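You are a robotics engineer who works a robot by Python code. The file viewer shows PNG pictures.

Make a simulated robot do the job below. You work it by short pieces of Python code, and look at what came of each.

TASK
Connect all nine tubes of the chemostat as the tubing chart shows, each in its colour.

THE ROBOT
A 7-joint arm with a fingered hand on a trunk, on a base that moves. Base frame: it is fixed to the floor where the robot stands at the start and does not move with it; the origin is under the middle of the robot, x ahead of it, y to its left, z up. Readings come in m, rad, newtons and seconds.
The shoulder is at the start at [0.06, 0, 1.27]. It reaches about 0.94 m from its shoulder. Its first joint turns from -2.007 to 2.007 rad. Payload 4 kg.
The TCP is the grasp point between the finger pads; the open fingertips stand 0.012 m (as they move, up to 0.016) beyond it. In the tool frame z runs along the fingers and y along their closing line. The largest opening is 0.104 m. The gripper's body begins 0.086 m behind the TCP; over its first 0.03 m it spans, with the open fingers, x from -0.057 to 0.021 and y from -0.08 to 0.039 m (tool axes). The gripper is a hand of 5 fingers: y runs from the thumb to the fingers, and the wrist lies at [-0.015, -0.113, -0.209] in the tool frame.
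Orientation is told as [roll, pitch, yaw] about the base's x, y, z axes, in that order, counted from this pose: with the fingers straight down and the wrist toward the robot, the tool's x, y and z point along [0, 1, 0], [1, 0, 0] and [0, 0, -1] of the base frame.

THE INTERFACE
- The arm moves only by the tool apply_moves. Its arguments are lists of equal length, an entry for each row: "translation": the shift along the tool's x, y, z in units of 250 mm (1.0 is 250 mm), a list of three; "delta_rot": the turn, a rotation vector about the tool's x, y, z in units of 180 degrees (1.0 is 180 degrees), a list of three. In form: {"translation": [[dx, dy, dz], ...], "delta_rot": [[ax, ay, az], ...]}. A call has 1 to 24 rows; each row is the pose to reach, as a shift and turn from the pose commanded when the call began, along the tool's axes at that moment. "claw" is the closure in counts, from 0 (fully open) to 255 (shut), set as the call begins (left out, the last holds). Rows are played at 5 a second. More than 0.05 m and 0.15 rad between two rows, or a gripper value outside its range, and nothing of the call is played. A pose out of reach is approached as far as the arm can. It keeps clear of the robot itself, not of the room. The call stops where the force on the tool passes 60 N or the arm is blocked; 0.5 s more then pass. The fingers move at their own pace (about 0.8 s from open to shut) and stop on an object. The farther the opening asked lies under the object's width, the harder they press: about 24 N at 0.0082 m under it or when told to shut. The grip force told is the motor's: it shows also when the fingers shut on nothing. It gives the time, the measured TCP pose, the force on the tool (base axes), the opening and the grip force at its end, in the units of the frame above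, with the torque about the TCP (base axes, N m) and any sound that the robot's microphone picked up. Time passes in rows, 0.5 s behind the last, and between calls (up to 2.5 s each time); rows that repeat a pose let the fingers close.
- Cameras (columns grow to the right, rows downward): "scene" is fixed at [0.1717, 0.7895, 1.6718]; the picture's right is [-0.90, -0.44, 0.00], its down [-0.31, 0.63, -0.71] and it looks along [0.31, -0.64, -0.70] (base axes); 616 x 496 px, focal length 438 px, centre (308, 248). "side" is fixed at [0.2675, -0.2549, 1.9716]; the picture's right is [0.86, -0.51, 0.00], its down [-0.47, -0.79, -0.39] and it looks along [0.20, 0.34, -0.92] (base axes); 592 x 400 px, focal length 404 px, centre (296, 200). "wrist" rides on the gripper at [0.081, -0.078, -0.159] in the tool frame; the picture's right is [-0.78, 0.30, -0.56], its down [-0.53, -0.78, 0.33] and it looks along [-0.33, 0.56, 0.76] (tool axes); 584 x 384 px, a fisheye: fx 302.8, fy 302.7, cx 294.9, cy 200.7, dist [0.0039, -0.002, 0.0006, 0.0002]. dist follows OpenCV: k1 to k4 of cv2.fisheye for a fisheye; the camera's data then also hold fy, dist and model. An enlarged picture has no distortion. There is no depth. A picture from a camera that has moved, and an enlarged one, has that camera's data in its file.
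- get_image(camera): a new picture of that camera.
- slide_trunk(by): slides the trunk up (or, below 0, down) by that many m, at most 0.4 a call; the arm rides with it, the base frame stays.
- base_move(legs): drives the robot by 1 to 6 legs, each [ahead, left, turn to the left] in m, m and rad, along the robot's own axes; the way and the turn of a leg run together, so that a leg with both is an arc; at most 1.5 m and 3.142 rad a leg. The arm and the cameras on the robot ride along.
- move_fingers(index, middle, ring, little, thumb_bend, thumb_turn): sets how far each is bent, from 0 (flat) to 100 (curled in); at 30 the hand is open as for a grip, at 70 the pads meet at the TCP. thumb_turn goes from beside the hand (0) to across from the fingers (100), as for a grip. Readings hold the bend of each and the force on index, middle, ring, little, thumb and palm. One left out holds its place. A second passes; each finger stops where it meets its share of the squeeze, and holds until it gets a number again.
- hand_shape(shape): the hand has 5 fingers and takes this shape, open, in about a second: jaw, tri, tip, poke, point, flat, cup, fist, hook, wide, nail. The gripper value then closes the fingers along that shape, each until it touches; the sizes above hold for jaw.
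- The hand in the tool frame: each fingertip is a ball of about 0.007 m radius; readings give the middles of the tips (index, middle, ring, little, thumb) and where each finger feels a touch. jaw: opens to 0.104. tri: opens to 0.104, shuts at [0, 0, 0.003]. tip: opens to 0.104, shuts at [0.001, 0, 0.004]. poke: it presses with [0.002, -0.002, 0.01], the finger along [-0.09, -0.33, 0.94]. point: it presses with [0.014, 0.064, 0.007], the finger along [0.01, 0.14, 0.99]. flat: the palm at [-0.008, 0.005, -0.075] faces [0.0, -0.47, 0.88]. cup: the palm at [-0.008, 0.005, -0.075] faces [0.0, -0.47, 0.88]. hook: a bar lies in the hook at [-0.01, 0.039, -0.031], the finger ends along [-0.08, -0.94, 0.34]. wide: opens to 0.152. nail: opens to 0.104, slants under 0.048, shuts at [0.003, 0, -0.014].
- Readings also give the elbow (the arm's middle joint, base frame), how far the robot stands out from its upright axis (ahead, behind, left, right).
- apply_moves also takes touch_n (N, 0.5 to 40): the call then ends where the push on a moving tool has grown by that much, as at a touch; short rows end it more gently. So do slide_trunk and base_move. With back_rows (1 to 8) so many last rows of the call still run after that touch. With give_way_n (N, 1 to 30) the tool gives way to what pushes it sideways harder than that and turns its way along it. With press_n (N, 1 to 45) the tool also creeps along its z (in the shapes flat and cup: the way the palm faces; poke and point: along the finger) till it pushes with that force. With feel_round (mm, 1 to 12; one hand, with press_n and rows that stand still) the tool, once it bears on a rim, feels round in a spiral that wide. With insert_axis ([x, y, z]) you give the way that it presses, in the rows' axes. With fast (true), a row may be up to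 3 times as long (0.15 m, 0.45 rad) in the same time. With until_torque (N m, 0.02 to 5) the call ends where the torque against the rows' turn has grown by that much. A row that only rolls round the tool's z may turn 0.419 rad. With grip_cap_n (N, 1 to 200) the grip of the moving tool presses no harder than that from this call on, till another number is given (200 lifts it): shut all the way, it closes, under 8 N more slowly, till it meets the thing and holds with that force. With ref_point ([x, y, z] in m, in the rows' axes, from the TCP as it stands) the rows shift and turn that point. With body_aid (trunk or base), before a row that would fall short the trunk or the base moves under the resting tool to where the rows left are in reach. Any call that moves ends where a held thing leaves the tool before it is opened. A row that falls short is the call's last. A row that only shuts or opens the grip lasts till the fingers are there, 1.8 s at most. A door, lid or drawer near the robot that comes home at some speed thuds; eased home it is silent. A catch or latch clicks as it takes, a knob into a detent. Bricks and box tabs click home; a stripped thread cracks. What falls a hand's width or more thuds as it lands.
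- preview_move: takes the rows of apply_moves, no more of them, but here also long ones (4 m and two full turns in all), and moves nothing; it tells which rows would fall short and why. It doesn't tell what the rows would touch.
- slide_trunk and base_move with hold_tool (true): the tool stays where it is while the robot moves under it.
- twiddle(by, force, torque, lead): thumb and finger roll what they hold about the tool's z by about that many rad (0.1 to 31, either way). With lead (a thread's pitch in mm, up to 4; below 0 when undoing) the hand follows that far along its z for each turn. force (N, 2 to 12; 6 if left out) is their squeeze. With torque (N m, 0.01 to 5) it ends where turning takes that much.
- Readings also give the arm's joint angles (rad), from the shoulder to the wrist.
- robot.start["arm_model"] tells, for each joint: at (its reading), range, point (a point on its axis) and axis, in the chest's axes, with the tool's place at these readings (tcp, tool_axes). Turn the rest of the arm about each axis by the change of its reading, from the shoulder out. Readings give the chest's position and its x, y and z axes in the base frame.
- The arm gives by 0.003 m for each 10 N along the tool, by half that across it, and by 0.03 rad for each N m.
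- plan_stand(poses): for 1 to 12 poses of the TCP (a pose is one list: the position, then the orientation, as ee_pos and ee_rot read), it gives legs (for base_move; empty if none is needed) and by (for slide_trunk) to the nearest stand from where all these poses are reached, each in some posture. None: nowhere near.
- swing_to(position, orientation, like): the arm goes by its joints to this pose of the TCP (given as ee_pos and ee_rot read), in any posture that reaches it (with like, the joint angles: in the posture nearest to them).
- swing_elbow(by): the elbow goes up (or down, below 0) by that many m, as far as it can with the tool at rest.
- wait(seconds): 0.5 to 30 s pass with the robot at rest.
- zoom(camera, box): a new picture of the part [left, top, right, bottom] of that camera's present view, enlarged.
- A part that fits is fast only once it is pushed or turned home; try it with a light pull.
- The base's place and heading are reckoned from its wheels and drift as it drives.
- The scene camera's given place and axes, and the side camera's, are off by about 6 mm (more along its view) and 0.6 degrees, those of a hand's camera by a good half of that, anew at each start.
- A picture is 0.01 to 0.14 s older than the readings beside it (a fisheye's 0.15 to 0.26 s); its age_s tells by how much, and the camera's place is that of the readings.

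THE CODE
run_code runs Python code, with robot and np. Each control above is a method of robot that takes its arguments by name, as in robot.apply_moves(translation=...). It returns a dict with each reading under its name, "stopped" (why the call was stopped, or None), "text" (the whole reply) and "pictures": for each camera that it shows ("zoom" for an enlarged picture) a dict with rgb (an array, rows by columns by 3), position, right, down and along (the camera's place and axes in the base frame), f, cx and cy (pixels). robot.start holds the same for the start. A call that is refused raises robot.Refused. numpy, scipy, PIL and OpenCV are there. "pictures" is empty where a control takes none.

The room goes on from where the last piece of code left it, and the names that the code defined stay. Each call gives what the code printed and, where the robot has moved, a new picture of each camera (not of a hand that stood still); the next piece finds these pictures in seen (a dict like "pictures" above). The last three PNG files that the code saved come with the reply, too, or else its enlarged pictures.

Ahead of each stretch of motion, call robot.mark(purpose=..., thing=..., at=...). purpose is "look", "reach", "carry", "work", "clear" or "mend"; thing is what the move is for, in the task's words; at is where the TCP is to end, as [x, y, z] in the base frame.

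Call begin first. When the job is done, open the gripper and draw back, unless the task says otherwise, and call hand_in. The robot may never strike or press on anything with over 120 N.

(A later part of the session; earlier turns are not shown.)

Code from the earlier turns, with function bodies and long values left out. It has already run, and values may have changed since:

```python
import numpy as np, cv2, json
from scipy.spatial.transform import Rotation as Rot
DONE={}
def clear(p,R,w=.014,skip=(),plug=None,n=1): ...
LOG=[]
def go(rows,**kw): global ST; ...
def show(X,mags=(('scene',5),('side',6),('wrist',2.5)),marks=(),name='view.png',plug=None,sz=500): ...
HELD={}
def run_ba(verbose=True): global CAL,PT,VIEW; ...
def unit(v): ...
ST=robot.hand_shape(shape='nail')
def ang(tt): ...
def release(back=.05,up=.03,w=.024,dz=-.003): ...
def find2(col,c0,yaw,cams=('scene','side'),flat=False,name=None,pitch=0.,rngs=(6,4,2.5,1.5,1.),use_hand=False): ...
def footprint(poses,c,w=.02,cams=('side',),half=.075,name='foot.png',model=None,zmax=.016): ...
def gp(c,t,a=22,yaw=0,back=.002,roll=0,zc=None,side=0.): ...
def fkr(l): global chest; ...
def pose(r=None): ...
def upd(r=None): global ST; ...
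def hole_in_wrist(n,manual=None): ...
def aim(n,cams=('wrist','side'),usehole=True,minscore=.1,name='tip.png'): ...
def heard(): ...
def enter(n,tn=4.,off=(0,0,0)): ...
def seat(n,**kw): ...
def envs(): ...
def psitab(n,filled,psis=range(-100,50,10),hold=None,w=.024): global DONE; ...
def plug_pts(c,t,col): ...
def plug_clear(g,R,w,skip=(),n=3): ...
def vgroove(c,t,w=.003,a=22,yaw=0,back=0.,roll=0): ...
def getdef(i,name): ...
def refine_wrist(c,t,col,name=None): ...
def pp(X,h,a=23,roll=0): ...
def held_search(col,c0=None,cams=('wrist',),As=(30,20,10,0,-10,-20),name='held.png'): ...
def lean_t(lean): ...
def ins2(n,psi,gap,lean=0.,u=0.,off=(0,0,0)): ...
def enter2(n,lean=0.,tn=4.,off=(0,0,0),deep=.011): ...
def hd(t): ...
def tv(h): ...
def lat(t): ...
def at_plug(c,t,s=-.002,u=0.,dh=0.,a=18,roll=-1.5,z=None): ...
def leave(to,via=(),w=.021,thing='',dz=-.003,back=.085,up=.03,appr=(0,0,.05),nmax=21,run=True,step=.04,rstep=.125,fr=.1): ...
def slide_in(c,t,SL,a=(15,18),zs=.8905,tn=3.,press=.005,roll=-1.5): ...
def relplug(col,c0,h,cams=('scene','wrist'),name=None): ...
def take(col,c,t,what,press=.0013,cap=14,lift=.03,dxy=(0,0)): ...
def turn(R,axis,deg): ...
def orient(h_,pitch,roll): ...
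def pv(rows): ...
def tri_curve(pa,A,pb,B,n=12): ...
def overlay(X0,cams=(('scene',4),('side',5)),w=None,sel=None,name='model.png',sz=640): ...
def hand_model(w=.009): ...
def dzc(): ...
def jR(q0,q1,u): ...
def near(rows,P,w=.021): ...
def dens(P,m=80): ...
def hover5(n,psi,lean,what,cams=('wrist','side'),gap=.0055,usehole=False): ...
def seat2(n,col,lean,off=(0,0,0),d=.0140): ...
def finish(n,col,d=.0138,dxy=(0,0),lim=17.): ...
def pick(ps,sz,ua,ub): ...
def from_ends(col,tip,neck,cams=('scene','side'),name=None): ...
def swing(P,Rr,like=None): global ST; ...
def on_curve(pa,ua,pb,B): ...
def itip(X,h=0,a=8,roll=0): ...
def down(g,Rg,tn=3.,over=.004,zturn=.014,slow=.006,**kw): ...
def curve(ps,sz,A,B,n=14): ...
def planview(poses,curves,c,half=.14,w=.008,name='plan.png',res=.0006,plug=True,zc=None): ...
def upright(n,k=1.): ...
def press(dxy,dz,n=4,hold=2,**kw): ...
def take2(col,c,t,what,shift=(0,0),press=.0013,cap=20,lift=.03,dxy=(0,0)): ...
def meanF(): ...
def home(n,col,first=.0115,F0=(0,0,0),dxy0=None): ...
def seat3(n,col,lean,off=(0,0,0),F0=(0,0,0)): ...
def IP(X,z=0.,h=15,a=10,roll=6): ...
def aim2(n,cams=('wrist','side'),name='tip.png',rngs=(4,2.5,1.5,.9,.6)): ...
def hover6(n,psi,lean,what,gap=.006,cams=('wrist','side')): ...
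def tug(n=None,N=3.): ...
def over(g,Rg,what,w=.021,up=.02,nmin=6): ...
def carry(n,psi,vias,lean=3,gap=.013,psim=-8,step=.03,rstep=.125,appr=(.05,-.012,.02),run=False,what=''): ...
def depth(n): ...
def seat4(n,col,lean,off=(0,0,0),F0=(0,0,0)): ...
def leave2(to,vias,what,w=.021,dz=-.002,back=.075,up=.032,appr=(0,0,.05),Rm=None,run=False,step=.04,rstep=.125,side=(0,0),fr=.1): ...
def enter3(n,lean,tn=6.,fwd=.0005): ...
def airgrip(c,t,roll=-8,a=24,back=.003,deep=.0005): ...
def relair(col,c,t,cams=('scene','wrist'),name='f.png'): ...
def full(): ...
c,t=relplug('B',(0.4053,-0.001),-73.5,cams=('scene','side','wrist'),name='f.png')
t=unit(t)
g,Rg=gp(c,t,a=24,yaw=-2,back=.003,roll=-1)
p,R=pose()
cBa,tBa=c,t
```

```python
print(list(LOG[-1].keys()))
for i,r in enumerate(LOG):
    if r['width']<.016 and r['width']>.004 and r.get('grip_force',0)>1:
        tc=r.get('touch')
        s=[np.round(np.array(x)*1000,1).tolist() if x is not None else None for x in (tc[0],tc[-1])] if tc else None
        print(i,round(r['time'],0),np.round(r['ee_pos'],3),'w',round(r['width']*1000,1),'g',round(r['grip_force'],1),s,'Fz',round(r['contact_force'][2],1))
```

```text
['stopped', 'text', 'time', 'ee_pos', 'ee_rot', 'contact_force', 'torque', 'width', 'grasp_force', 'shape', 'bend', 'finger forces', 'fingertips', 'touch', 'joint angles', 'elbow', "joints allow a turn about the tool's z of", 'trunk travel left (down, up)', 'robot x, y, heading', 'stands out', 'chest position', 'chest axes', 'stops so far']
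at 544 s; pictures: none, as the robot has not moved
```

```python
for i,r in enumerate(LOG):
    if r['width']<.016 and r['width']>.004 and r.get('grasp_force',0)>1 and r['time']>150:
        tc=r.get('touch')
        try: s=[np.round(np.array(x)*1000,1).tolist() if x is not None else None for x in (tc[0],tc[4])]
        except Exception as e: s=tc
        print(i,round(r['time'],0),np.round(r['ee_pos'],3),'w',round(r['width']*1000,1),'g',round(r['grasp_force'],1),s,'Fz',round(r['contact_force'][2],1))
```

```text
43 155.0 [ 0.655 -0.22   1.044] w 6.8 g 11.9 [[5.4, 5.3, -14.5], [2.8, -6.5, -15.1]] Fz 0.0
44 156.0 [ 0.655 -0.22   1.044] w 6.8 g 11.7 [[4.6, 5.1, -14.0], [2.9, -7.7, -14.4]] Fz -0.2
45 158.0 [ 0.654 -0.22   1.025] w 6.7 g 12.3 [[4.8, 5.4, -14.6], [3.0, -7.9, -15.1]] Fz 0.0
46 160.0 [ 0.653 -0.22   1.021] w 6.7 g 11.9 [[3.3, 5.7, -13.3], [2.9, -6.9, -15.7]] Fz 9.1
47 161.0 [ 0.654 -0.221  1.016] w 6.7 g 11.7 [[4.4, 5.4, -14.3], [0.9, -6.8, -14.9]] Fz 11.3
48 162.0 [ 0.653 -0.221  1.019] w 6.0 g 11.7 [[5.4, 4.5, -13.7], [3.0, -7.8, -14.9]] Fz -2.5
55 179.0 [0.485 0.213 0.876] w 7.1 g 9.0 [[5.1, 4.8, -11.0], [5.2, -8.8, -11.3]] Fz 1.8
56 181.0 [0.484 0.211 0.904] w 6.8 g 5.7 [[2.4, 5.0, -11.0], [2.3, -8.3, -11.2]] Fz 0.6
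57 182.0 [0.484 0.212 0.904] w 6.9 g 6.1 [[2.1, 5.4, -11.1], [3.4, -8.3, -12.2]] Fz -0.2
58 187.0 [ 0.653 -0.185  1.044] w 5.5 g 6.5 [[1.1, 3.6, -9.1], [0.9, -8.0, -9.5]] Fz 0.2
59 189.0 [ 0.653 -0.184  1.033] w 5.5 g 6.3 [[0.8, 4.7, -8.7], [0.8, -9.0, -10.0]] Fz 0.3
60 191.0 [ 0.653 -0.185  1.024] w 6.2 g 9.8 [[2.8, 4.9, -10.1], [-0.5, -6.6, -9.8]] Fz 1.8
61 193.0 [ 0.653 -0.185  1.013] w 6.1 g 14.1 [[0.3, 4.8, -9.5], [-1.4, -7.1, -11.2]] Fz 7.9
62 194.0 [ 0.654 -0.186  1.016] w 6.1 g 13.2 [[1.4, 3.9, -10.3], [2.5, -8.4, -10.8]] Fz -2.1
66 206.0 [0.385 0.117 0.873] w 8.3 g 6.3 [[4.1, 6.2, -14.5], [3.0, -8.8, -15.4]] Fz 2.1
67 208.0 [0.385 0.118 0.903] w 8.2 g 6.2 [[2.2, 5.3, -13.9], [2.7, -7.6, -15.9]] Fz -0.3
68 208.0 [0.385 0.118 0.904] w 7.7 g 8.9 [[1.5, 6.2, -13.6], [3.0, -6.6, -14.4]] Fz -0.4
69 213.0 [ 0.44  -0.104  1.307] w 7.5 g 8.9 [[2.9, 6.1, -14.0], [3.2, -7.1, -14.8]] Fz 0.2
70 216.0 [ 0.478 -0.008  1.426] w 7.5 g 8.5 [[3.6, 5.9, -14.3], [3.5, -6.6, -15.3]] Fz 0.2
71 219.0 [0.493 0.087 1.501] w 7.6 g 8.3 [[3.0, 5.8, -14.2], [2.7, -7.0, -15.2]] Fz -0.7
72 231.0 [0.516 0.315 1.256] w 6.4 g 8.9 [[3.7, 5.3, -13.8], [3.2, -7.4, -14.8]] Fz 0.3
73 238.0 [0.656 0.363 1.049] w 6.5 g 9.1 [[3.2, 4.6, -14.2], [3.3, -6.9, -15.8]] Fz -0.8
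74 240.0 [0.657 0.366 1.038] w 6.5 g 9.1 [[2.6, 4.1, -14.0], [2.6, -6.8, -14.3]] Fz 0.0
75 243.0 [0.655 0.366 1.028] w 6.9 g 14.1 [[4.0, 5.6, -14.2], [3.9, -6.8, -15.4]] Fz -1.7
76 245.0 [0.655 0.368 1.02 ] w 7.0 g 19.8 [[4.3, 5.7, -13.6], [1.9, -7.3, -15.6]] Fz 10.0
77 246.0 [0.655 0.368 1.021] w 6.9 g 19.8 [[3.6, 6.6, -14.4], [4.4, -7.1, -14.6]] Fz -2.6
81 259.0 [ 0.576 -0.017  0.872] w 7.8 g 18.6 [[3.9, 6.1, -13.9], [0.5, -8.2, -14.4]] Fz 2.3
82 261.0 [ 0.564 -0.019  0.906] w 7.2 g 9.1 [[4.6, 4.9, -13.7], [2.2, -7.5, -14.7]] Fz -0.1
83 266.0 [ 0.652 -0.14   1.045] w 8.1 g 8.9 [[4.2, 5.6, -13.1], [1.7, -7.8, -15.3]] Fz 0.1
84 267.0 [ 0.652 -0.14   1.045] w 8.1 g 9.2 [[4.2, 6.3, -14.2], [1.4, -6.7, -14.0]] Fz -0.1
85 268.0 [ 0.657 -0.14   1.038] w 8.1 g 8.7 [[3.9, 5.5, -13.8], [1.7, -6.9, -15.2]] Fz -0.1
86 271.0 [ 0.655 -0.139  1.025] w 5.9 g 15.8 [[8.0, 4.4, -11.8], [2.9, -6.8, -14.9]] Fz 1.9
87 273.0 [ 0.655 -0.138  1.021] w 6.0 g 20.0 [[4.0, 7.0, -14.0], [2.1, -5.8, -16.2]] Fz 2.3
88 274.0 [ 0.653 -0.138  1.015] w 5.9 g 20.2 [[2.6, 6.1, -13.1], [1.3, -6.3, -16.1]] Fz 12.7
89 276.0 [ 0.653 -0.138  1.018] w 5.3 g 19.5 [[3.9, 6.3, -14.5], [3.0, -6.3, -15.2]] Fz -4.0
96 294.0 [ 0.522 -0.071  0.873] w 6.9 g 9.4 [[2.4, 6.0, -12.8], [3.5, -7.3, -15.2]] Fz 2.1
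97 295.0 [ 0.516 -0.073  0.904] w 6.9 g 9.9 [[3.8, 4.6, -14.0], [3.0, -7.0, -15.3]] Fz 0.1
98 300.0 [ 0.58  -0.359  1.005] w 7.3 g 9.2 [[2.8, 5.0, -14.1], [2.6, -6.8, -15.0]] Fz -0.6
99 303.0 [ 0.654 -0.361  0.986] w 7.5 g 9.2 [[4.2, 5.5, -15.1], [2.9, -8.1, -15.2]] Fz -0.8
100 305.0 [ 0.658 -0.36   0.975] w 6.1 g 14.7 [[11.8, 3.0, -11.2], [4.2, -7.1, -16.0]] Fz 0.6
101 307.0 [ 0.653 -0.36   0.967] w 6.0 g 19.9 [[4.2, 4.3, -12.2], [0.0, -6.5, -16.0]] Fz 12.6
102 309.0 [ 0.655 -0.361  0.967] w 5.9 g 20.5 [[4.1, 4.8, -13.2], [-0.3, -6.9, -15.7]] Fz 3.6
103 312.0 [ 0.655 -0.36   0.965] w 5.2 g 22.1 [[2.4, 5.0, -14.0], [-0.7, -7.1, -16.0]] Fz 5.6
104 313.0 [ 0.654 -0.36   0.963] w 5.2 g 21.6 [[2.4, 6.2, -12.7], [-1.2, -6.4, -16.6]] Fz 13.6
105 314.0 [ 0.653 -0.36   0.961] w 5.3 g 22.0 [[3.0, 5.1, -12.8], [-0.5, -7.5, -16.2]] Fz 13.4
106 315.0 [ 0.653 -0.36   0.961] w 4.7 g 22.4 [[3.6, 6.6, -13.3], [0.2, -6.6, -14.6]] Fz -1.6
109 326.0 [0.555 0.033 0.873] w 7.5 g 10.4 [[4.4, 5.4, -14.0], [1.9, -7.9, -15.2]] Fz 3.6
110 327.0 [0.542 0.034 0.903] w 7.1 g 9.1 [[4.7, 4.9, -13.4], [2.0, -7.5, -14.9]] Fz 0.4
111 332.0 [0.686 0.174 1.012] w 6.6 g 9.3 [[5.3, 4.7, -13.6], [3.1, -8.2, -15.3]] Fz -0.7
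112 345.0 [0.685 0.174 0.99 ] w 5.5 g 13.8 [[4.1, 4.6, -12.8], [3.1, -7.4, -14.7]] Fz -0.9
113 346.0 [0.686 0.174 0.986] w 5.4 g 21.7 [[4.9, 4.0, -14.4], [1.6, -7.2, -15.2]] Fz 11.9
114 347.0 [0.686 0.174 0.981] w 5.5 g 22.2 [[6.2, 5.1, -14.0], [0.2, -7.0, -15.0]] Fz 12.6
115 349.0 [0.686 0.174 0.984] w 5.2 g 14.3 [[4.0, 4.5, -12.4], [2.6, -7.7, -15.5]] Fz -2.7
121 367.0 [ 0.544 -0.166  0.872] w 8.8 g 11.8 [[3.8, 5.8, -15.2], [1.7, -8.4, -13.9]] Fz 1.9
122 369.0 [ 0.542 -0.159  0.894] w 8.2 g 9.3 [[4.9, 6.3, -14.9], [3.7, -7.1, -15.3]] Fz -0.2
123 373.0 [0.494 0.05  0.927] w 8.0 g 9.3 [[4.6, 5.8, -15.6], [2.5, -7.1, -15.0]] Fz -0.1
124 379.0 [ 0.656 -0.106  1.038] w 6.8 g 9.5 [[4.1, 5.8, -13.5], [2.5, -6.4, -15.0]] Fz -0.5
125 392.0 [ 0.656 -0.105  1.034] w 6.9 g 8.9 [[4.5, 4.8, -14.1], [3.1, -7.8, -15.3]] Fz -0.4
126 397.0 [ 0.656 -0.104  1.028] w 6.1 g 13.1 [[3.6, 5.1, -14.1], [3.1, -8.2, -15.5]] Fz -0.4
127 399.0 [ 0.654 -0.104  1.021] w 6.0 g 20.0 [[4.5, 4.8, -13.4], [3.8, -7.6, -14.8]] Fz 1.5
128 401.0 [ 0.656 -0.104  1.017] w 5.4 g 22.5 [[3.9, 5.0, -12.5], [3.1, -8.0, -14.3]] Fz 13.9
129 402.0 [ 0.654 -0.104  1.021] w 5.1 g 22.4 [[3.9, 5.5, -13.5], [6.1, -7.7, -13.5]] Fz -8.1
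136 442.0 [ 0.436 -0.07   0.873] w 6.3 g 19.9 [[5.7, 5.1, -14.1], [1.6, -9.6, -12.3]] Fz 5.0
137 444.0 [ 0.441 -0.066  0.896] w 6.9 g 9.2 [[4.4, 5.1, -14.3], [2.5, -8.0, -14.9]] Fz -1.1
138 446.0 [0.535 0.012 0.99 ] w 6.9 g 9.0 [[4.8, 4.9, -14.1], [2.6, -8.3, -15.2]] Fz 0.2
139 450.0 [ 0.66  -0.052  1.04 ] w 7.0 g 8.5 [[2.9, 5.8, -14.7], [0.1, -7.6, -15.3]] Fz -0.3
140 461.0 [ 0.658 -0.051  1.034] w 6.3 g 8.7 [[5.0, 4.8, -12.4], [2.5, -7.0, -15.7]] Fz -0.8
141 464.0 [ 0.657 -0.053  1.021] w 5.9 g 16.6 [[3.2, 5.4, -15.0], [1.8, -8.3, -14.0]] Fz -1.7
142 466.0 [ 0.657 -0.052  1.014] w 6.7 g 21.7 [[3.5, 4.9, -13.5], [2.3, -7.2, -14.2]] Fz 7.8
143 467.0 [ 0.657 -0.053  1.015] w 6.6 g 20.0 [[2.9, 5.2, -14.0], [1.6, -7.6, -14.3]] Fz -0.1
144 468.0 [ 0.656 -0.053  1.017] w 5.8 g 21.9 [[2.7, 4.8, -12.9], [3.0, -8.0, -14.7]] Fz -5.1
147 478.0 [ 0.345 -0.106  0.871] w 8.5 g 8.9 [[1.7, 7.2, -13.9], [2.5, -7.2, -14.7]] Fz 0.3
148 479.0 [ 0.348 -0.097  0.9  ] w 8.3 g 9.2 [[4.1, 6.9, -14.8], [2.9, -7.0, -14.9]] Fz -1.7
149 482.0 [ 0.499 -0.003  1.049] w 8.2 g 9.3 [[4.2, 5.5, -14.0], [3.0, -7.6, -15.7]] Fz -0.8
150 490.0 [ 0.656 -0.026  1.044] w 6.5 g 8.5 [[4.1, 5.0, -13.2], [3.2, -7.9, -14.4]] Fz 0.3
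151 500.0 [ 0.659 -0.027  1.037] w 6.7 g 8.5 [[4.0, 4.5, -14.3], [2.9, -8.2, -14.9]] Fz -0.4
152 502.0 [ 0.656 -0.022  1.024] w 6.4 g 20.2 [[2.6, 4.9, -13.1], [2.7, -7.6, -15.3]] Fz 4.9
153 504.0 [ 0.657 -0.023  1.018] w 6.3 g 21.8 [[4.0, 5.0, -13.1], [1.8, -7.2, -14.9]] Fz 13.7
154 506.0 [ 0.656 -0.023  1.02 ] w 6.0 g 21.8 [[4.8, 4.5, -14.1], [4.1, -7.3, -14.7]] Fz -3.3
157 514.0 [ 0.308 -0.166  0.811] w 6.7 g 20.3 [[2.7, 4.6, -13.8], [4.1, -7.4, -15.2]] Fz -0.3
158 520.0 [0.576 0.101 1.031] w 7.0 g 19.7 [[4.3, 4.9, -13.4], [2.8, -7.1, -15.4]] Fz 0.0
159 525.0 [0.689 0.112 1.002] w 6.4 g 20.1 [[3.8, 5.3, -13.3], [3.2, -6.9, -16.6]] Fz -0.4
160 530.0 [0.686 0.114 0.989] w 6.4 g 20.2 [[3.9, 4.7, -14.0], [3.2, -7.4, -15.8]] Fz -1.1
161 532.0 [0.688 0.114 0.981] w 6.4 g 22.2 [[4.0, 6.6, -14.0], [0.9, -7.3, -16.0]] Fz 12.9
162 533.0 [0.687 0.114 0.982] w 5.5 g 21.7 [[3.9, 5.5, -14.1], [3.0, -6.6, -14.4]] Fz -4.3
165 542.0 [0.406 0.    0.874] w 8.8 g 14.6 [[3.3, 5.5, -12.7], [4.0, -7.0, -15.2]] Fz 2.0
166 544.0 [ 0.409 -0.007  0.902] w 7.8 g 9.0 [[3.1, 5.6, -10.7], [2.4, -6.8, -12.3]] Fz 0.3
at 544 s; pictures: none, as the robot has not moved
```

```python
ps=show(PT['PA']+[0,0.03,0.03],mags=(('scene',5),('side',4.5)),marks=[(PT['PA'],.004)],sz=620)
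psitab('PA',list(DONE))
```

```text
PA ['PC', 'AC', 'FC', 'ACE', 'AB', 'PB', 'OUT2', 'FB', 'AA', 'FA', 'OUT3'] -100:-20(colC/palm) -90:-20(colC/palm) -80:-11(colC/palm) -70:-7(colC/palm) -60:0(colC/palm) -50:8 -40:15 -30:13 -20:7 -10:1(plugPB/ttip) 0:-4(plugPB/ttip) 10:-10(plugPB/tIP) 20:-12(plugPB/tIP) 30:-8(plugPB/tIP)! 40:-7(plugPC/tMCP)!
at 544 s; pictures: view.png
```

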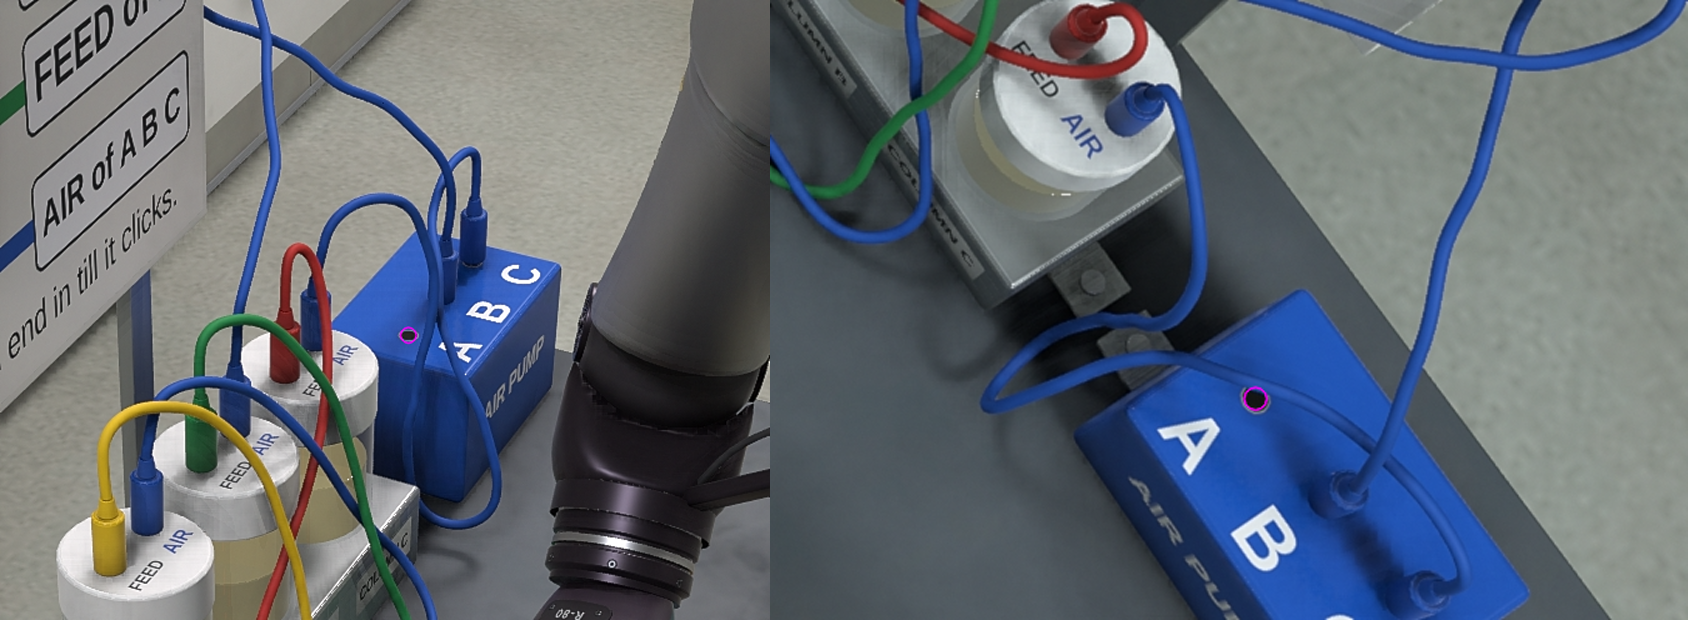

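```python
A=[(475,205),(476,165),(464,150),(442,178),(433,230),(437,290),(450,350),(475,400),(495,460),(490,510),(460,525),(425,512),(408,475),(412,400),(425,350),(435,300),(430,250),(415,210),(385,198),(345,210),(323,250),(318,290)]
B=[(1440,590),(1463,575),(1455,530),(1420,475),(1350,425),(1270,385),(1190,360),(1120,360),(1050,385),(990,405),(1000,370),(1050,335),(1100,320),(1160,323),(1195,290),(1198,230),(1185,150),(1175,105),(1155,92)]
BLc=curve(ps,620,A,B,30); print(np.round(BLc,3))
```

```text
[[ 0.644 -0.39   0.988]
 [ 0.644 -0.388  1.01 ]
 [ 0.649 -0.376  1.017]
 [ 0.652 -0.365  1.011]
 [ 0.646 -0.348  1.021]
 [ 0.64  -0.336  1.027]
 [ 0.637 -0.325  1.02 ]
 [ 0.632 -0.311  1.009]
 [ 0.627 -0.301  1.002]
 [ 0.621 -0.292  0.995]
 [ 0.611 -0.281  0.983]
 [ 0.602 -0.275  0.97 ]
 [ 0.591 -0.272  0.957]
 [ 0.579 -0.268  0.936]
 [ 0.575 -0.265  0.918]
 [ 0.579 -0.263  0.899]
 [ 0.594 -0.256  0.895]
 [ 0.612 -0.256  0.907]
 [ 0.62  -0.26   0.924]
 [ 0.619 -0.262  0.944]
 [ 0.618 -0.267  0.968]
 [ 0.615 -0.27   0.987]
 [ 0.613 -0.272  1.006]
 [ 0.617 -0.269  1.032]
 [ 0.62  -0.26   1.053]
 [ 0.626 -0.249  1.061]
 [ 0.631 -0.234  1.067]
 [ 0.637 -0.222  1.068]
 [ 0.643 -0.214  1.055]
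 [ 0.647 -0.209  1.033]]
at 544 s; pictures: none, as the robot has not moved
```

```python
poses=[ins2('PA',ps_,g_,3) for ps_,g_ in((-45,-.011),(-30,-.011),(-20,-.011),(-20,.012))]
planview(poses,[(BLc,(0,0,255))],np.array([.60,-.28,1.0]),half=.13,res=.0006)
print(HELD)
```

```text
{'c': array([ 0.0044, -0.0008, -0.0096]), 't': array([ 0.9349, -0.0375,  0.3529]), 'col': 'B', 'cw': array([ 0.6491, -0.3906,  0.9915]), 'tw': array([-0.0238, -0.1139, -0.9932])}
at 544 s; pictures: plan.png
```

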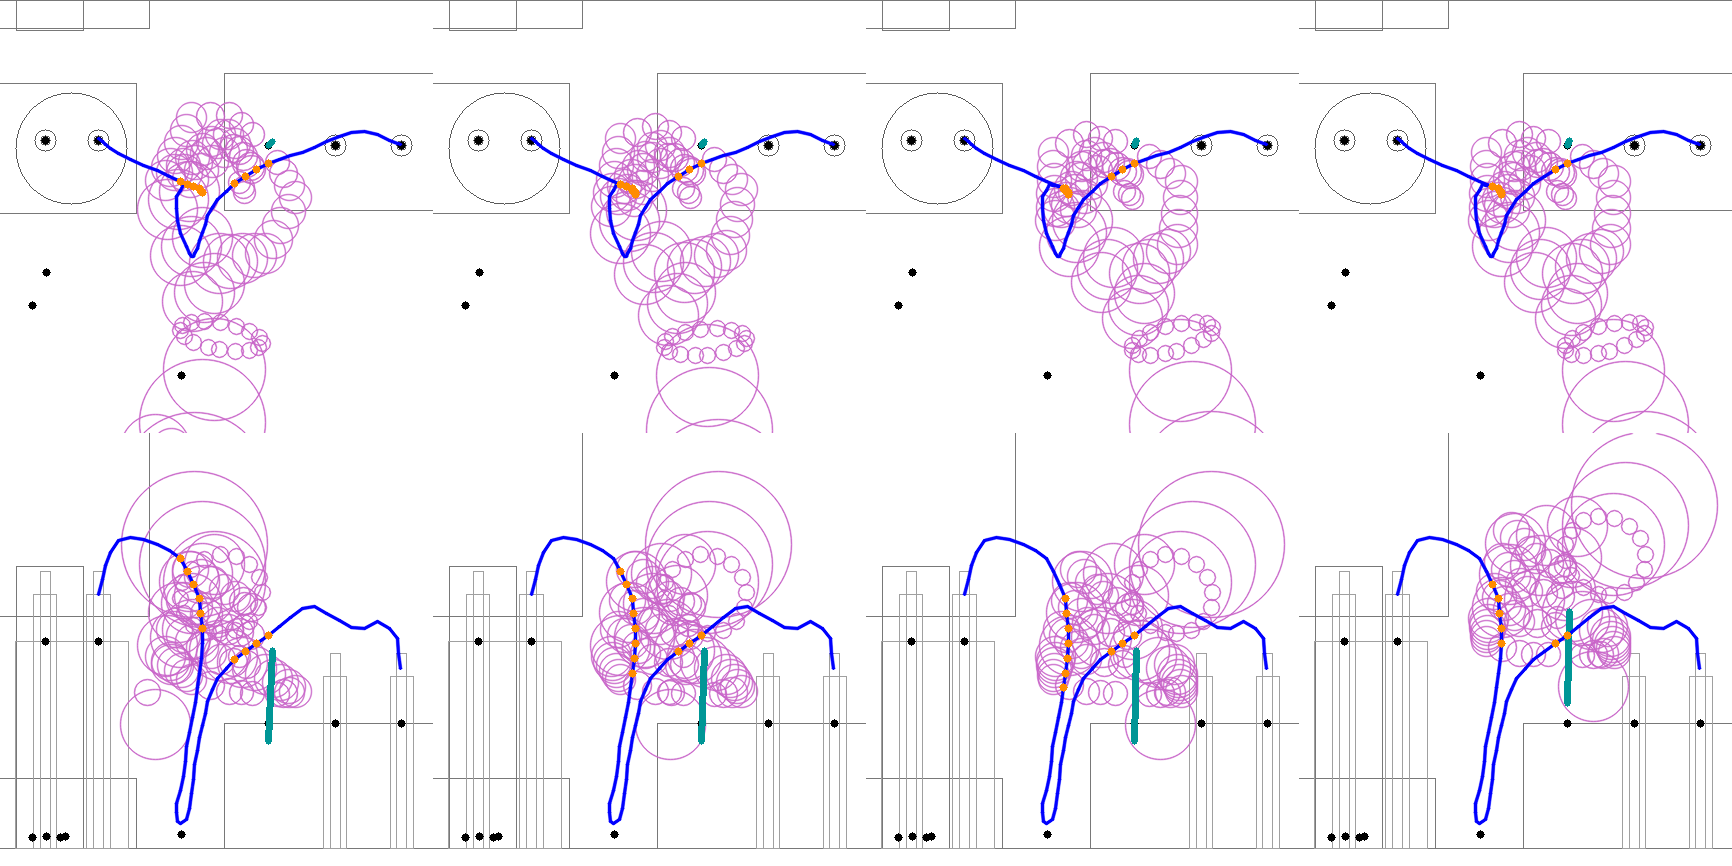

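```python
rows=carry('PA',-35,[((.42,-.06,.94),.25),((.46,-.19,.99),.8),((.52,-.29,1.0),1.3)],lean=3,gap=.014,psim=-15,appr=(.05,-.015,.006),run=False)
print(np.array([r[0] for r in rows]).round(3))
```

```text
rows 22 steps [0.028 0.118] least 20 (0.014, 'air', 'ptip') end (0.014, 'air', 'ptip') forearm (0.12, 'colC') qend [ 0.41  1.   -0.38  1.59 -0.87 -1.07 -0.6 ] ik 0.0001
   ['every row is in reach']
[[-0.09  0.97 -0.59  1.82 -1.96 -1.34  0.83]
 [-0.04  0.81 -0.64  1.95 -1.89 -1.23  0.52]
 [ 0.08  0.71 -0.66  2.06 -1.73 -1.18  0.11]
 [ 0.25  0.71 -0.63  2.08 -1.53 -1.26 -0.32]
 [ 0.44  0.82 -0.56  1.97 -1.33 -1.39 -0.61]
 [ 0.47  0.9  -0.45  1.84 -1.06 -1.31 -0.68]
 [ 0.41  0.97 -0.39  1.67 -0.89 -1.11 -0.63]
 [ 0.41  1.   -0.38  1.59 -0.87 -1.07 -0.6 ]]
[28, 35, 45, 53, 59, 65, 70, 74, 78, 83, 86, 90, 91, 93, 84, 57, 32, 17, 15, 14, 14, 14]
[[ 0.409 -0.013  0.906]
 [ 0.412 -0.024  0.913]
 [ 0.416 -0.041  0.924]
 [ 0.421 -0.058  0.934]
 [ 0.426 -0.076  0.943]
 [ 0.431 -0.094  0.952]
 [ 0.436 -0.112  0.96 ]
 [ 0.442 -0.13   0.967]
 [ 0.448 -0.15   0.974]
 [ 0.456 -0.17   0.981]
 [ 0.466 -0.194  0.987]
 [ 0.478 -0.219  0.992]
 [ 0.492 -0.243  0.995]
 [ 0.509 -0.266  0.998]
 [ 0.531 -0.283  1.   ]
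 [ 0.559 -0.289  1.001]
 [ 0.587 -0.292  1.   ]
 [ 0.614 -0.3    0.999]
 [ 0.634 -0.308  0.997]
 [ 0.647 -0.314  0.996]
 [ 0.653 -0.317  0.995]
 [ 0.653 -0.317  0.995]]
at 544 s; pictures: scene, wrist, side
```

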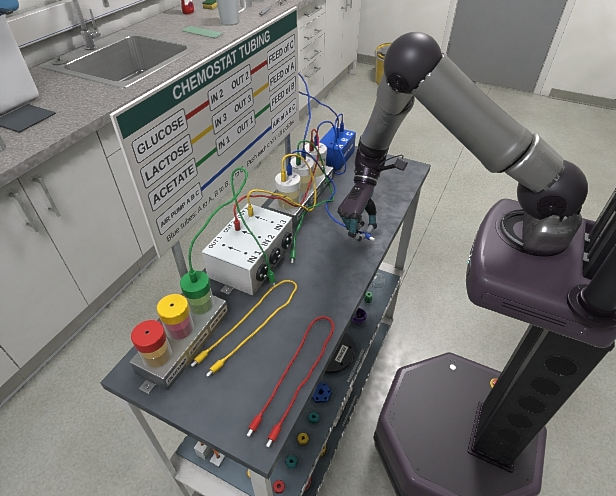

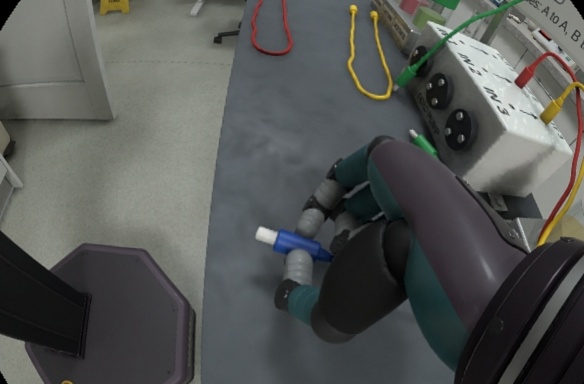

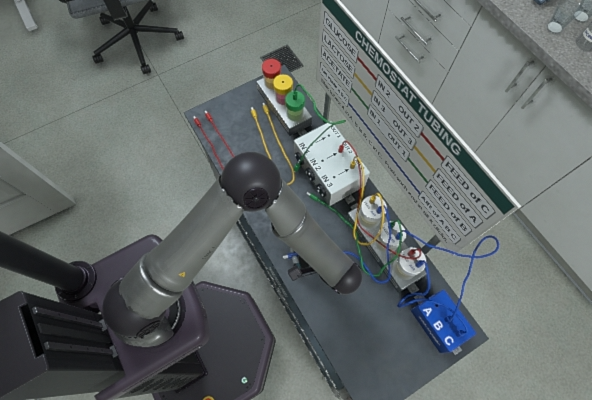

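```python
robot.mark(purpose='carry',thing='blue tube end to air pump A',at=rows[-1][0].tolist()); go(rows)
if ST['width']>.004: e=aim2('PA')
```

```text
t 548.3 stop None pos [0.6532, -0.3189, 0.9926] F [-0.3, -0.1, 0.1] T [-0.03, 0.0, 0.02] w 0.0054 grip 9.2 ff [10.0, 0.0, 0.0, 0.0, 9.5, 0.0]
  q [0.389, 1.005, -0.414, 1.595, -0.866, -1.084, -0.581] elbow [0.3348, -0.1108, 1.3615] trunk [-0.756, 0.234] tips [0.0042, 0.0092, -0.0132] [0.0036, -0.013, -0.0149]
  > touch: [[0.0022, 0.004, -0.0104], -, -, -, [0.003, -0.0078, -0.0101]]
  > joints allow a turn about the tool's z of: [5.76, -3.491]
  > stops so far: 1
  off [-0.0197 -1.6819 -2.6258] [ 0.11  0.21 -0.04]
held [ 5.1 -2.  -9.6] a,side (np.float64(19.4), np.float64(1.6)) pinch at -2.7 miss [ 0.5  1.  -1.4] inl 53 68 shift [[-0.0, 0.0]] | world tip [ 0.6423 -0.3118  0.9667] tilt [-1.4  5.7]
all views: moved [0.1 0.  0.3] points [68, 6] inl 56 74 shift [[-0.2, -0.1], [0.1, -0.0]]
a,side (np.float64(19.7), np.float64(1.5)) tip to port mm [  0.4   0.7 -11.1] tilt [-1.2  5.4]
at 549 s; pictures: scene, wrist, side, tip.png
```

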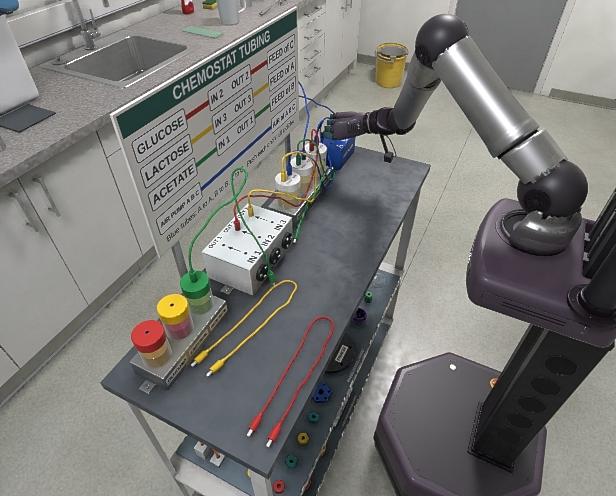

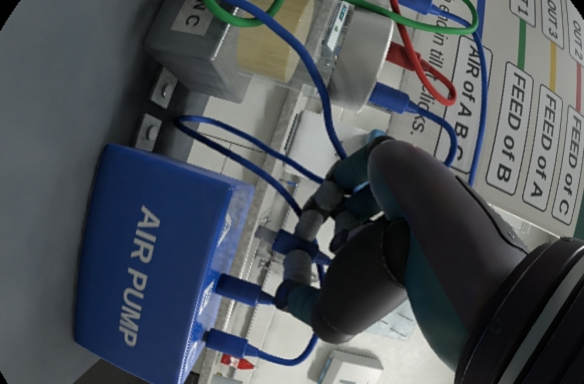

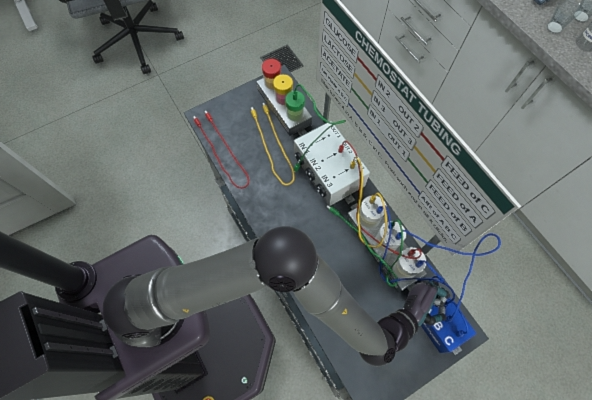

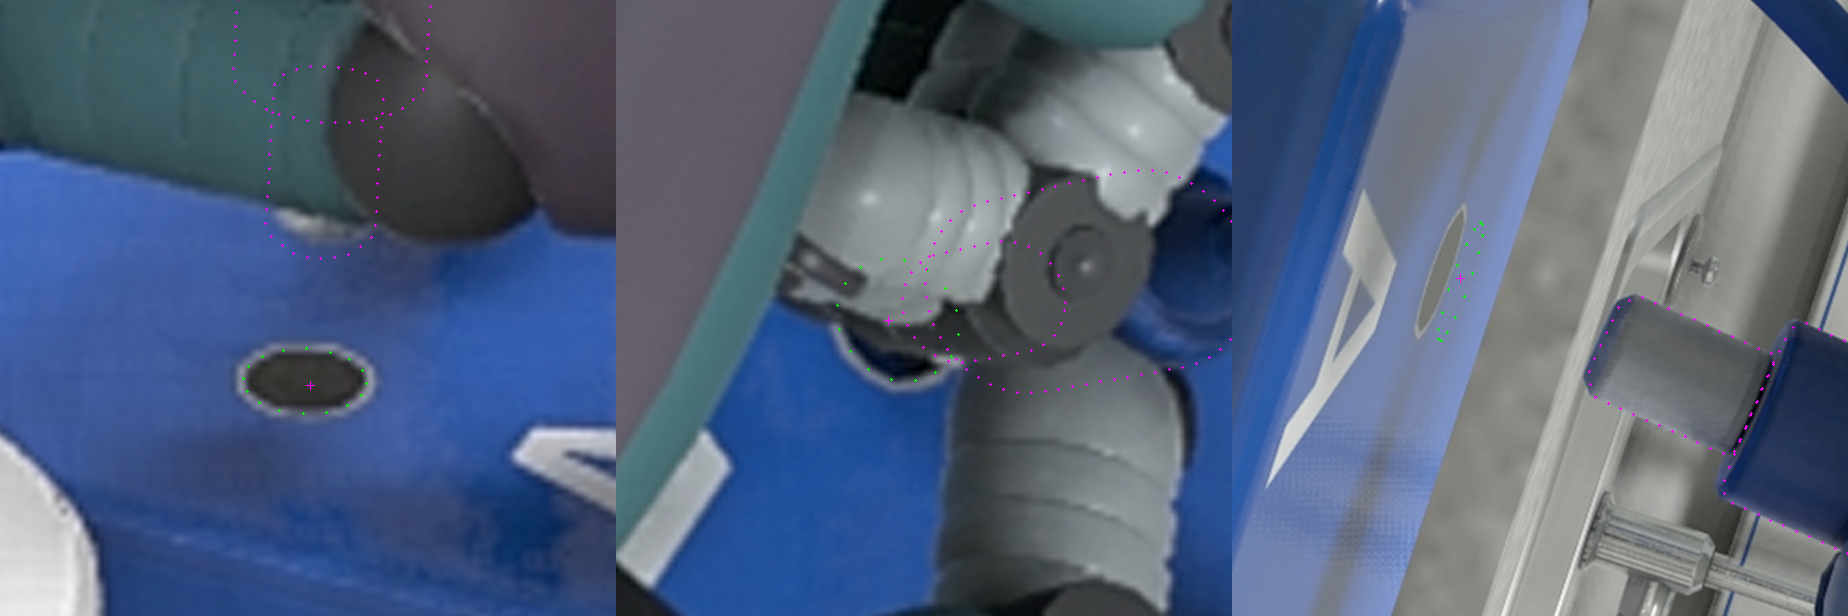

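```python
ok=seat4('PA','B',3); print(ok)
```

```text
t 551.5 stop stopped in row 9: the force on the tool changed by as much as was asked; the commanded pose now lies on the row's line, as far along as the tool got pos [0.653, -0.3152, 0.972] F [-0.5, -0.7, -3.2] T [-0.06, 0.03, 0.02] w 0.0048 grip 20.2 ff [19.7, 0.0, 0.1, 0.0, 19.6, 0.0]
  q [0.365, 1.038, -0.421, 1.599, -0.824, -1.066, -0.663] elbow [0.3415, -0.1079, 1.3523] trunk [-0.756, 0.234] tips [0.0026, 0.0086, -0.0124] [0.0022, -0.0128, -0.0152]
  > touch: [[0.0037, 0.0044, -0.0094], -, -, -, [0.0039, -0.0084, -0.0098]]
  > joints allow a turn about the tool's z of: [5.585, -3.316]
  > stops so far: 1
  > stopped in row 9: the force on the tool changed by as much as was asked; the commanded pose now lies on the row's line, as far along as the tool got
  off [0.0724 0.0781 1.9546] [0.17 0.09 0.03]
depth mm 8.5
t 553.2 stop None pos [0.6531, -0.3165, 0.9703] F [-0.7, 0.1, 14.3] T [0.11, 0.13, -0.01] w 0.0049 grip 21.8 ff [22.6, 0.0, 0.0, 0.1, 22.2, 0.0]
  q [0.37, 1.056, -0.415, 1.588, -0.813, -1.077, -0.672] elbow [0.3443, -0.111, 1.3473] trunk [-0.756, 0.234] tips [0.0026, 0.0086, -0.0124] [-0.0005, -0.0123, -0.0149]
  > mean force: [-1.26, 0.38, 13.32]
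  > touch: [[0.0001, 0.0038, -0.0094], -, -, -, [0.0007, -0.0072, -0.0098]]
  > joints allow a turn about the tool's z of: [5.411, -3.316]
  > stops so far: 1
  off [ 0.5014 -0.6491  9.4635] [ 0.   -0.6   0.07]
  sank 2.4 []
t 554.3 stop None pos [0.6525, -0.3152, 0.9674] F [0.8, -0.1, 14.1] T [0.06, 0.13, -0.01] w 0.0049 grip 22.0 ff [22.2, 0.0, 0.1, 0.0, 22.6, 0.0]
  q [0.37, 1.059, -0.415, 1.588, -0.81, -1.08, -0.677] elbow [0.3439, -0.1074, 1.3496] trunk [-0.756, 0.234] tips [0.0026, 0.0086, -0.0124] [-0.0009, -0.0116, -0.0143]
  > mean force: [-0.71, 0.31, 14.4]
  > touch: [[0.001, 0.0052, -0.0091], -, -, -, [0.0005, -0.0071, -0.0094]]
  > joints allow a turn about the tool's z of: [5.411, -3.316]
  > stops so far: 1
  off [0.2937 0.0714 0.833 ] [-0.05 -0.06 -0.01]
  sank 2.0 []
t 555.4 stop None pos [0.6515, -0.3154, 0.9646] F [-0.4, 0.3, 12.7] T [0.1, 0.05, 0.01] w 0.005 grip 21.9 ff [22.0, 0.1, 0.0, 0.0, 22.6, 0.0]
  q [0.372, 1.068, -0.412, 1.588, -0.803, -1.082, -0.682] elbow [0.3426, -0.1115, 1.3451] trunk [-0.756, 0.234] tips [0.0026, 0.0086, -0.0124] [-0.0009, -0.0116, -0.0143]
  > mean force: [-0.32, 0.09, 12.49]
  > touch: [[0.0022, 0.0045, -0.0097], -, -, -, [-0.0001, -0.0073, -0.0107]]
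  > joints allow a turn about the tool's z of: [5.236, -3.316]
  > heard: snap
  > stops so far: 1
  off [-0.2934 -0.763  -0.7011] [ 0.14  0.12 -0.13]
  sank 4.2 ['heard: snap']
t 556.8 stop None pos [0.651, -0.3157, 0.9659] F [0.9, 1.7, -4.0] T [0.01, -0.05, -0.02] w 0.0039 grip 22.4 ff [19.4, 0.0, 0.0, 0.0, 17.5, 0.0]
  q [0.37, 1.058, -0.415, 1.595, -0.813, -1.079, -0.675] elbow [0.343, -0.1121, 1.3491] trunk [-0.756, 0.234] tips [0.0032, 0.0083, -0.0125] [0.0008, -0.0126, -0.0149]
  > touch: [[0.0044, 0.0043, -0.0092], -, -, -, [0.001, -0.0069, -0.0103]]
  > joints allow a turn about the tool's z of: [5.411, -3.316]
  > stops so far: 1
  off [ 0.0061 -0.2483 -9.0148] [ 0.04  0.43 -0.04]
pull N -4.0
snapped True {'PC': 'B', 'AC': 'B', 'FC': 'R', 'ACE': 'G', 'AB': 'B', 'PB': 'B', 'OUT2': 'R', 'FB': 'G', 'AA': 'B', 'FA': 'Y', 'OUT3': 'Y', 'PA': 'B'}
True
at 557 s; pictures: scene, wrist, side, tip.png
```

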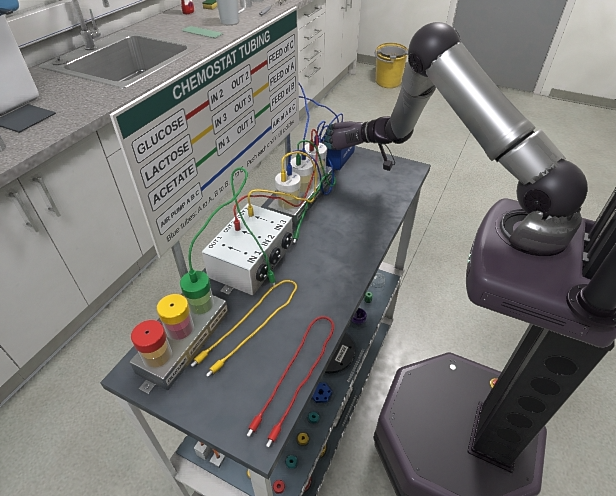

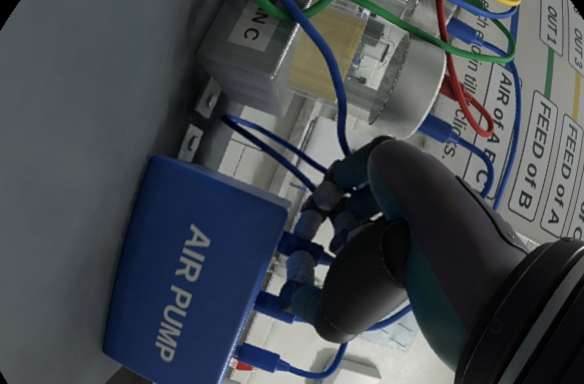

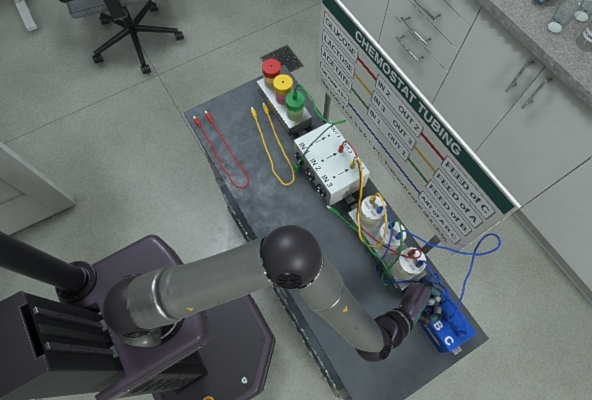

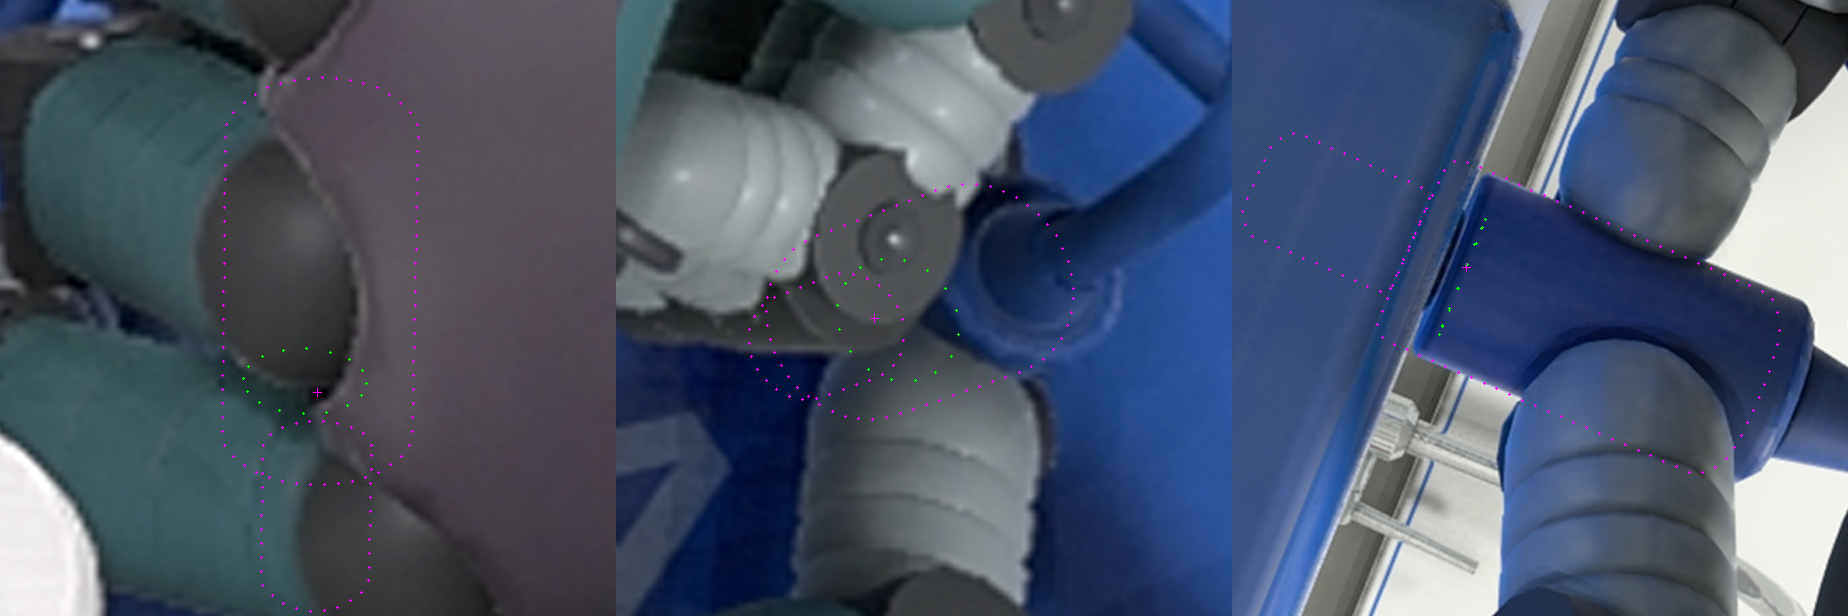

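```python
ps=show(np.array([.58,.03,.93]),mags=(('scene',3.2),('side',3.2)),sz=620)
```

```text
at 557 s; pictures: view.png
```

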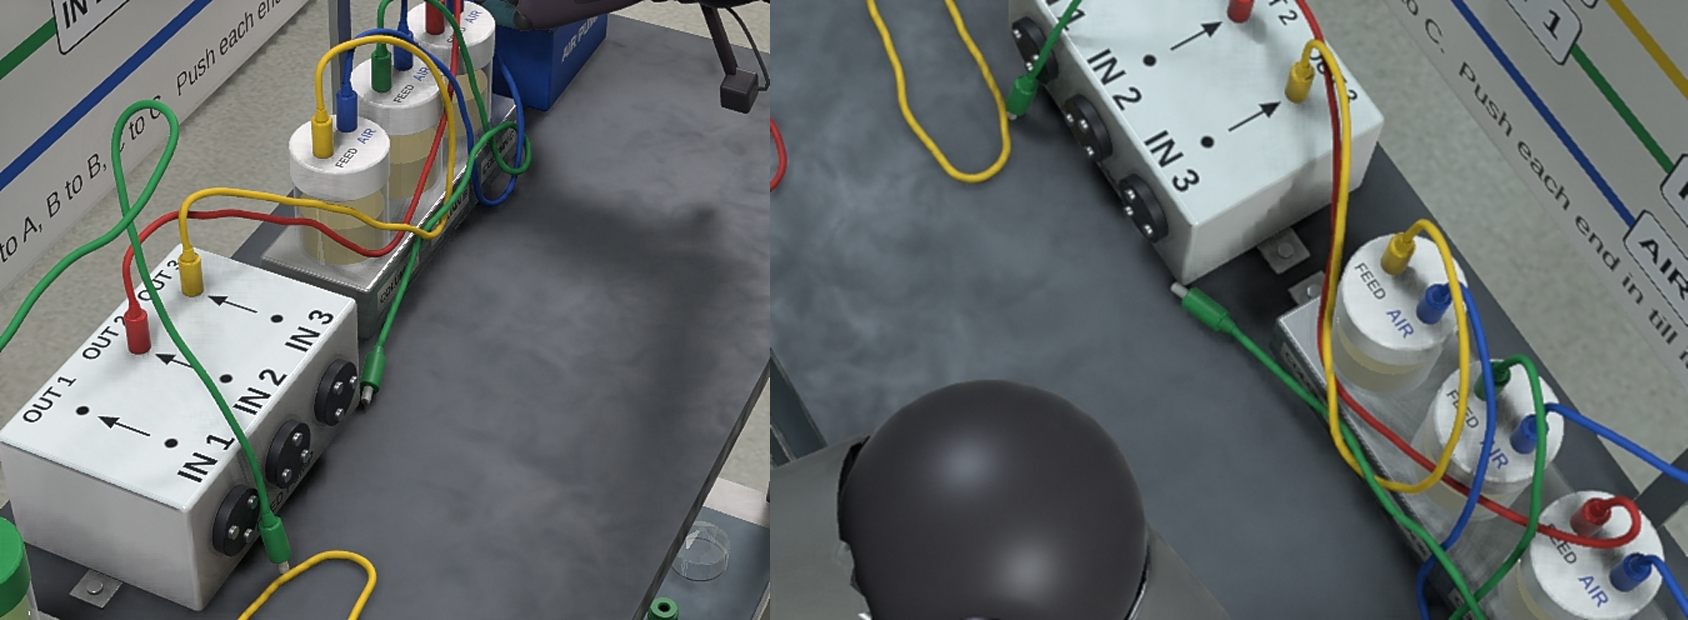

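```python
X=pick(ps,620,(373,367),(1203,307)); T=pick(ps,620,(366,402),(1178,290)); print(X,T)
A=[(377,345),(398,295),(416,245),(440,210),(465,180),(478,150),(495,130),(515,130),(528,150),(520,170),(500,163),(487,125),(478,70),(458,20),(425,-5),(395,0),(382,25),(381,48)]
d=unit(T-X); cGa,tGa=find2('G',X,hd(d),pitch=np.degrees(np.arcsin(d[2])),name='f.png')
ps2=show(np.array([.60,-.09,.97]),mags=(('scene',5.5),('side',4.6)),sz=620)
```

```text
[0.579  0.0489 0.8955] [0.575  0.0688 0.8831]
plug [0.5806 0.0483 0.8896] yaw -15.8 pitch -10.5 inl 82 98
at 557 s; pictures: f.png, view.png
```

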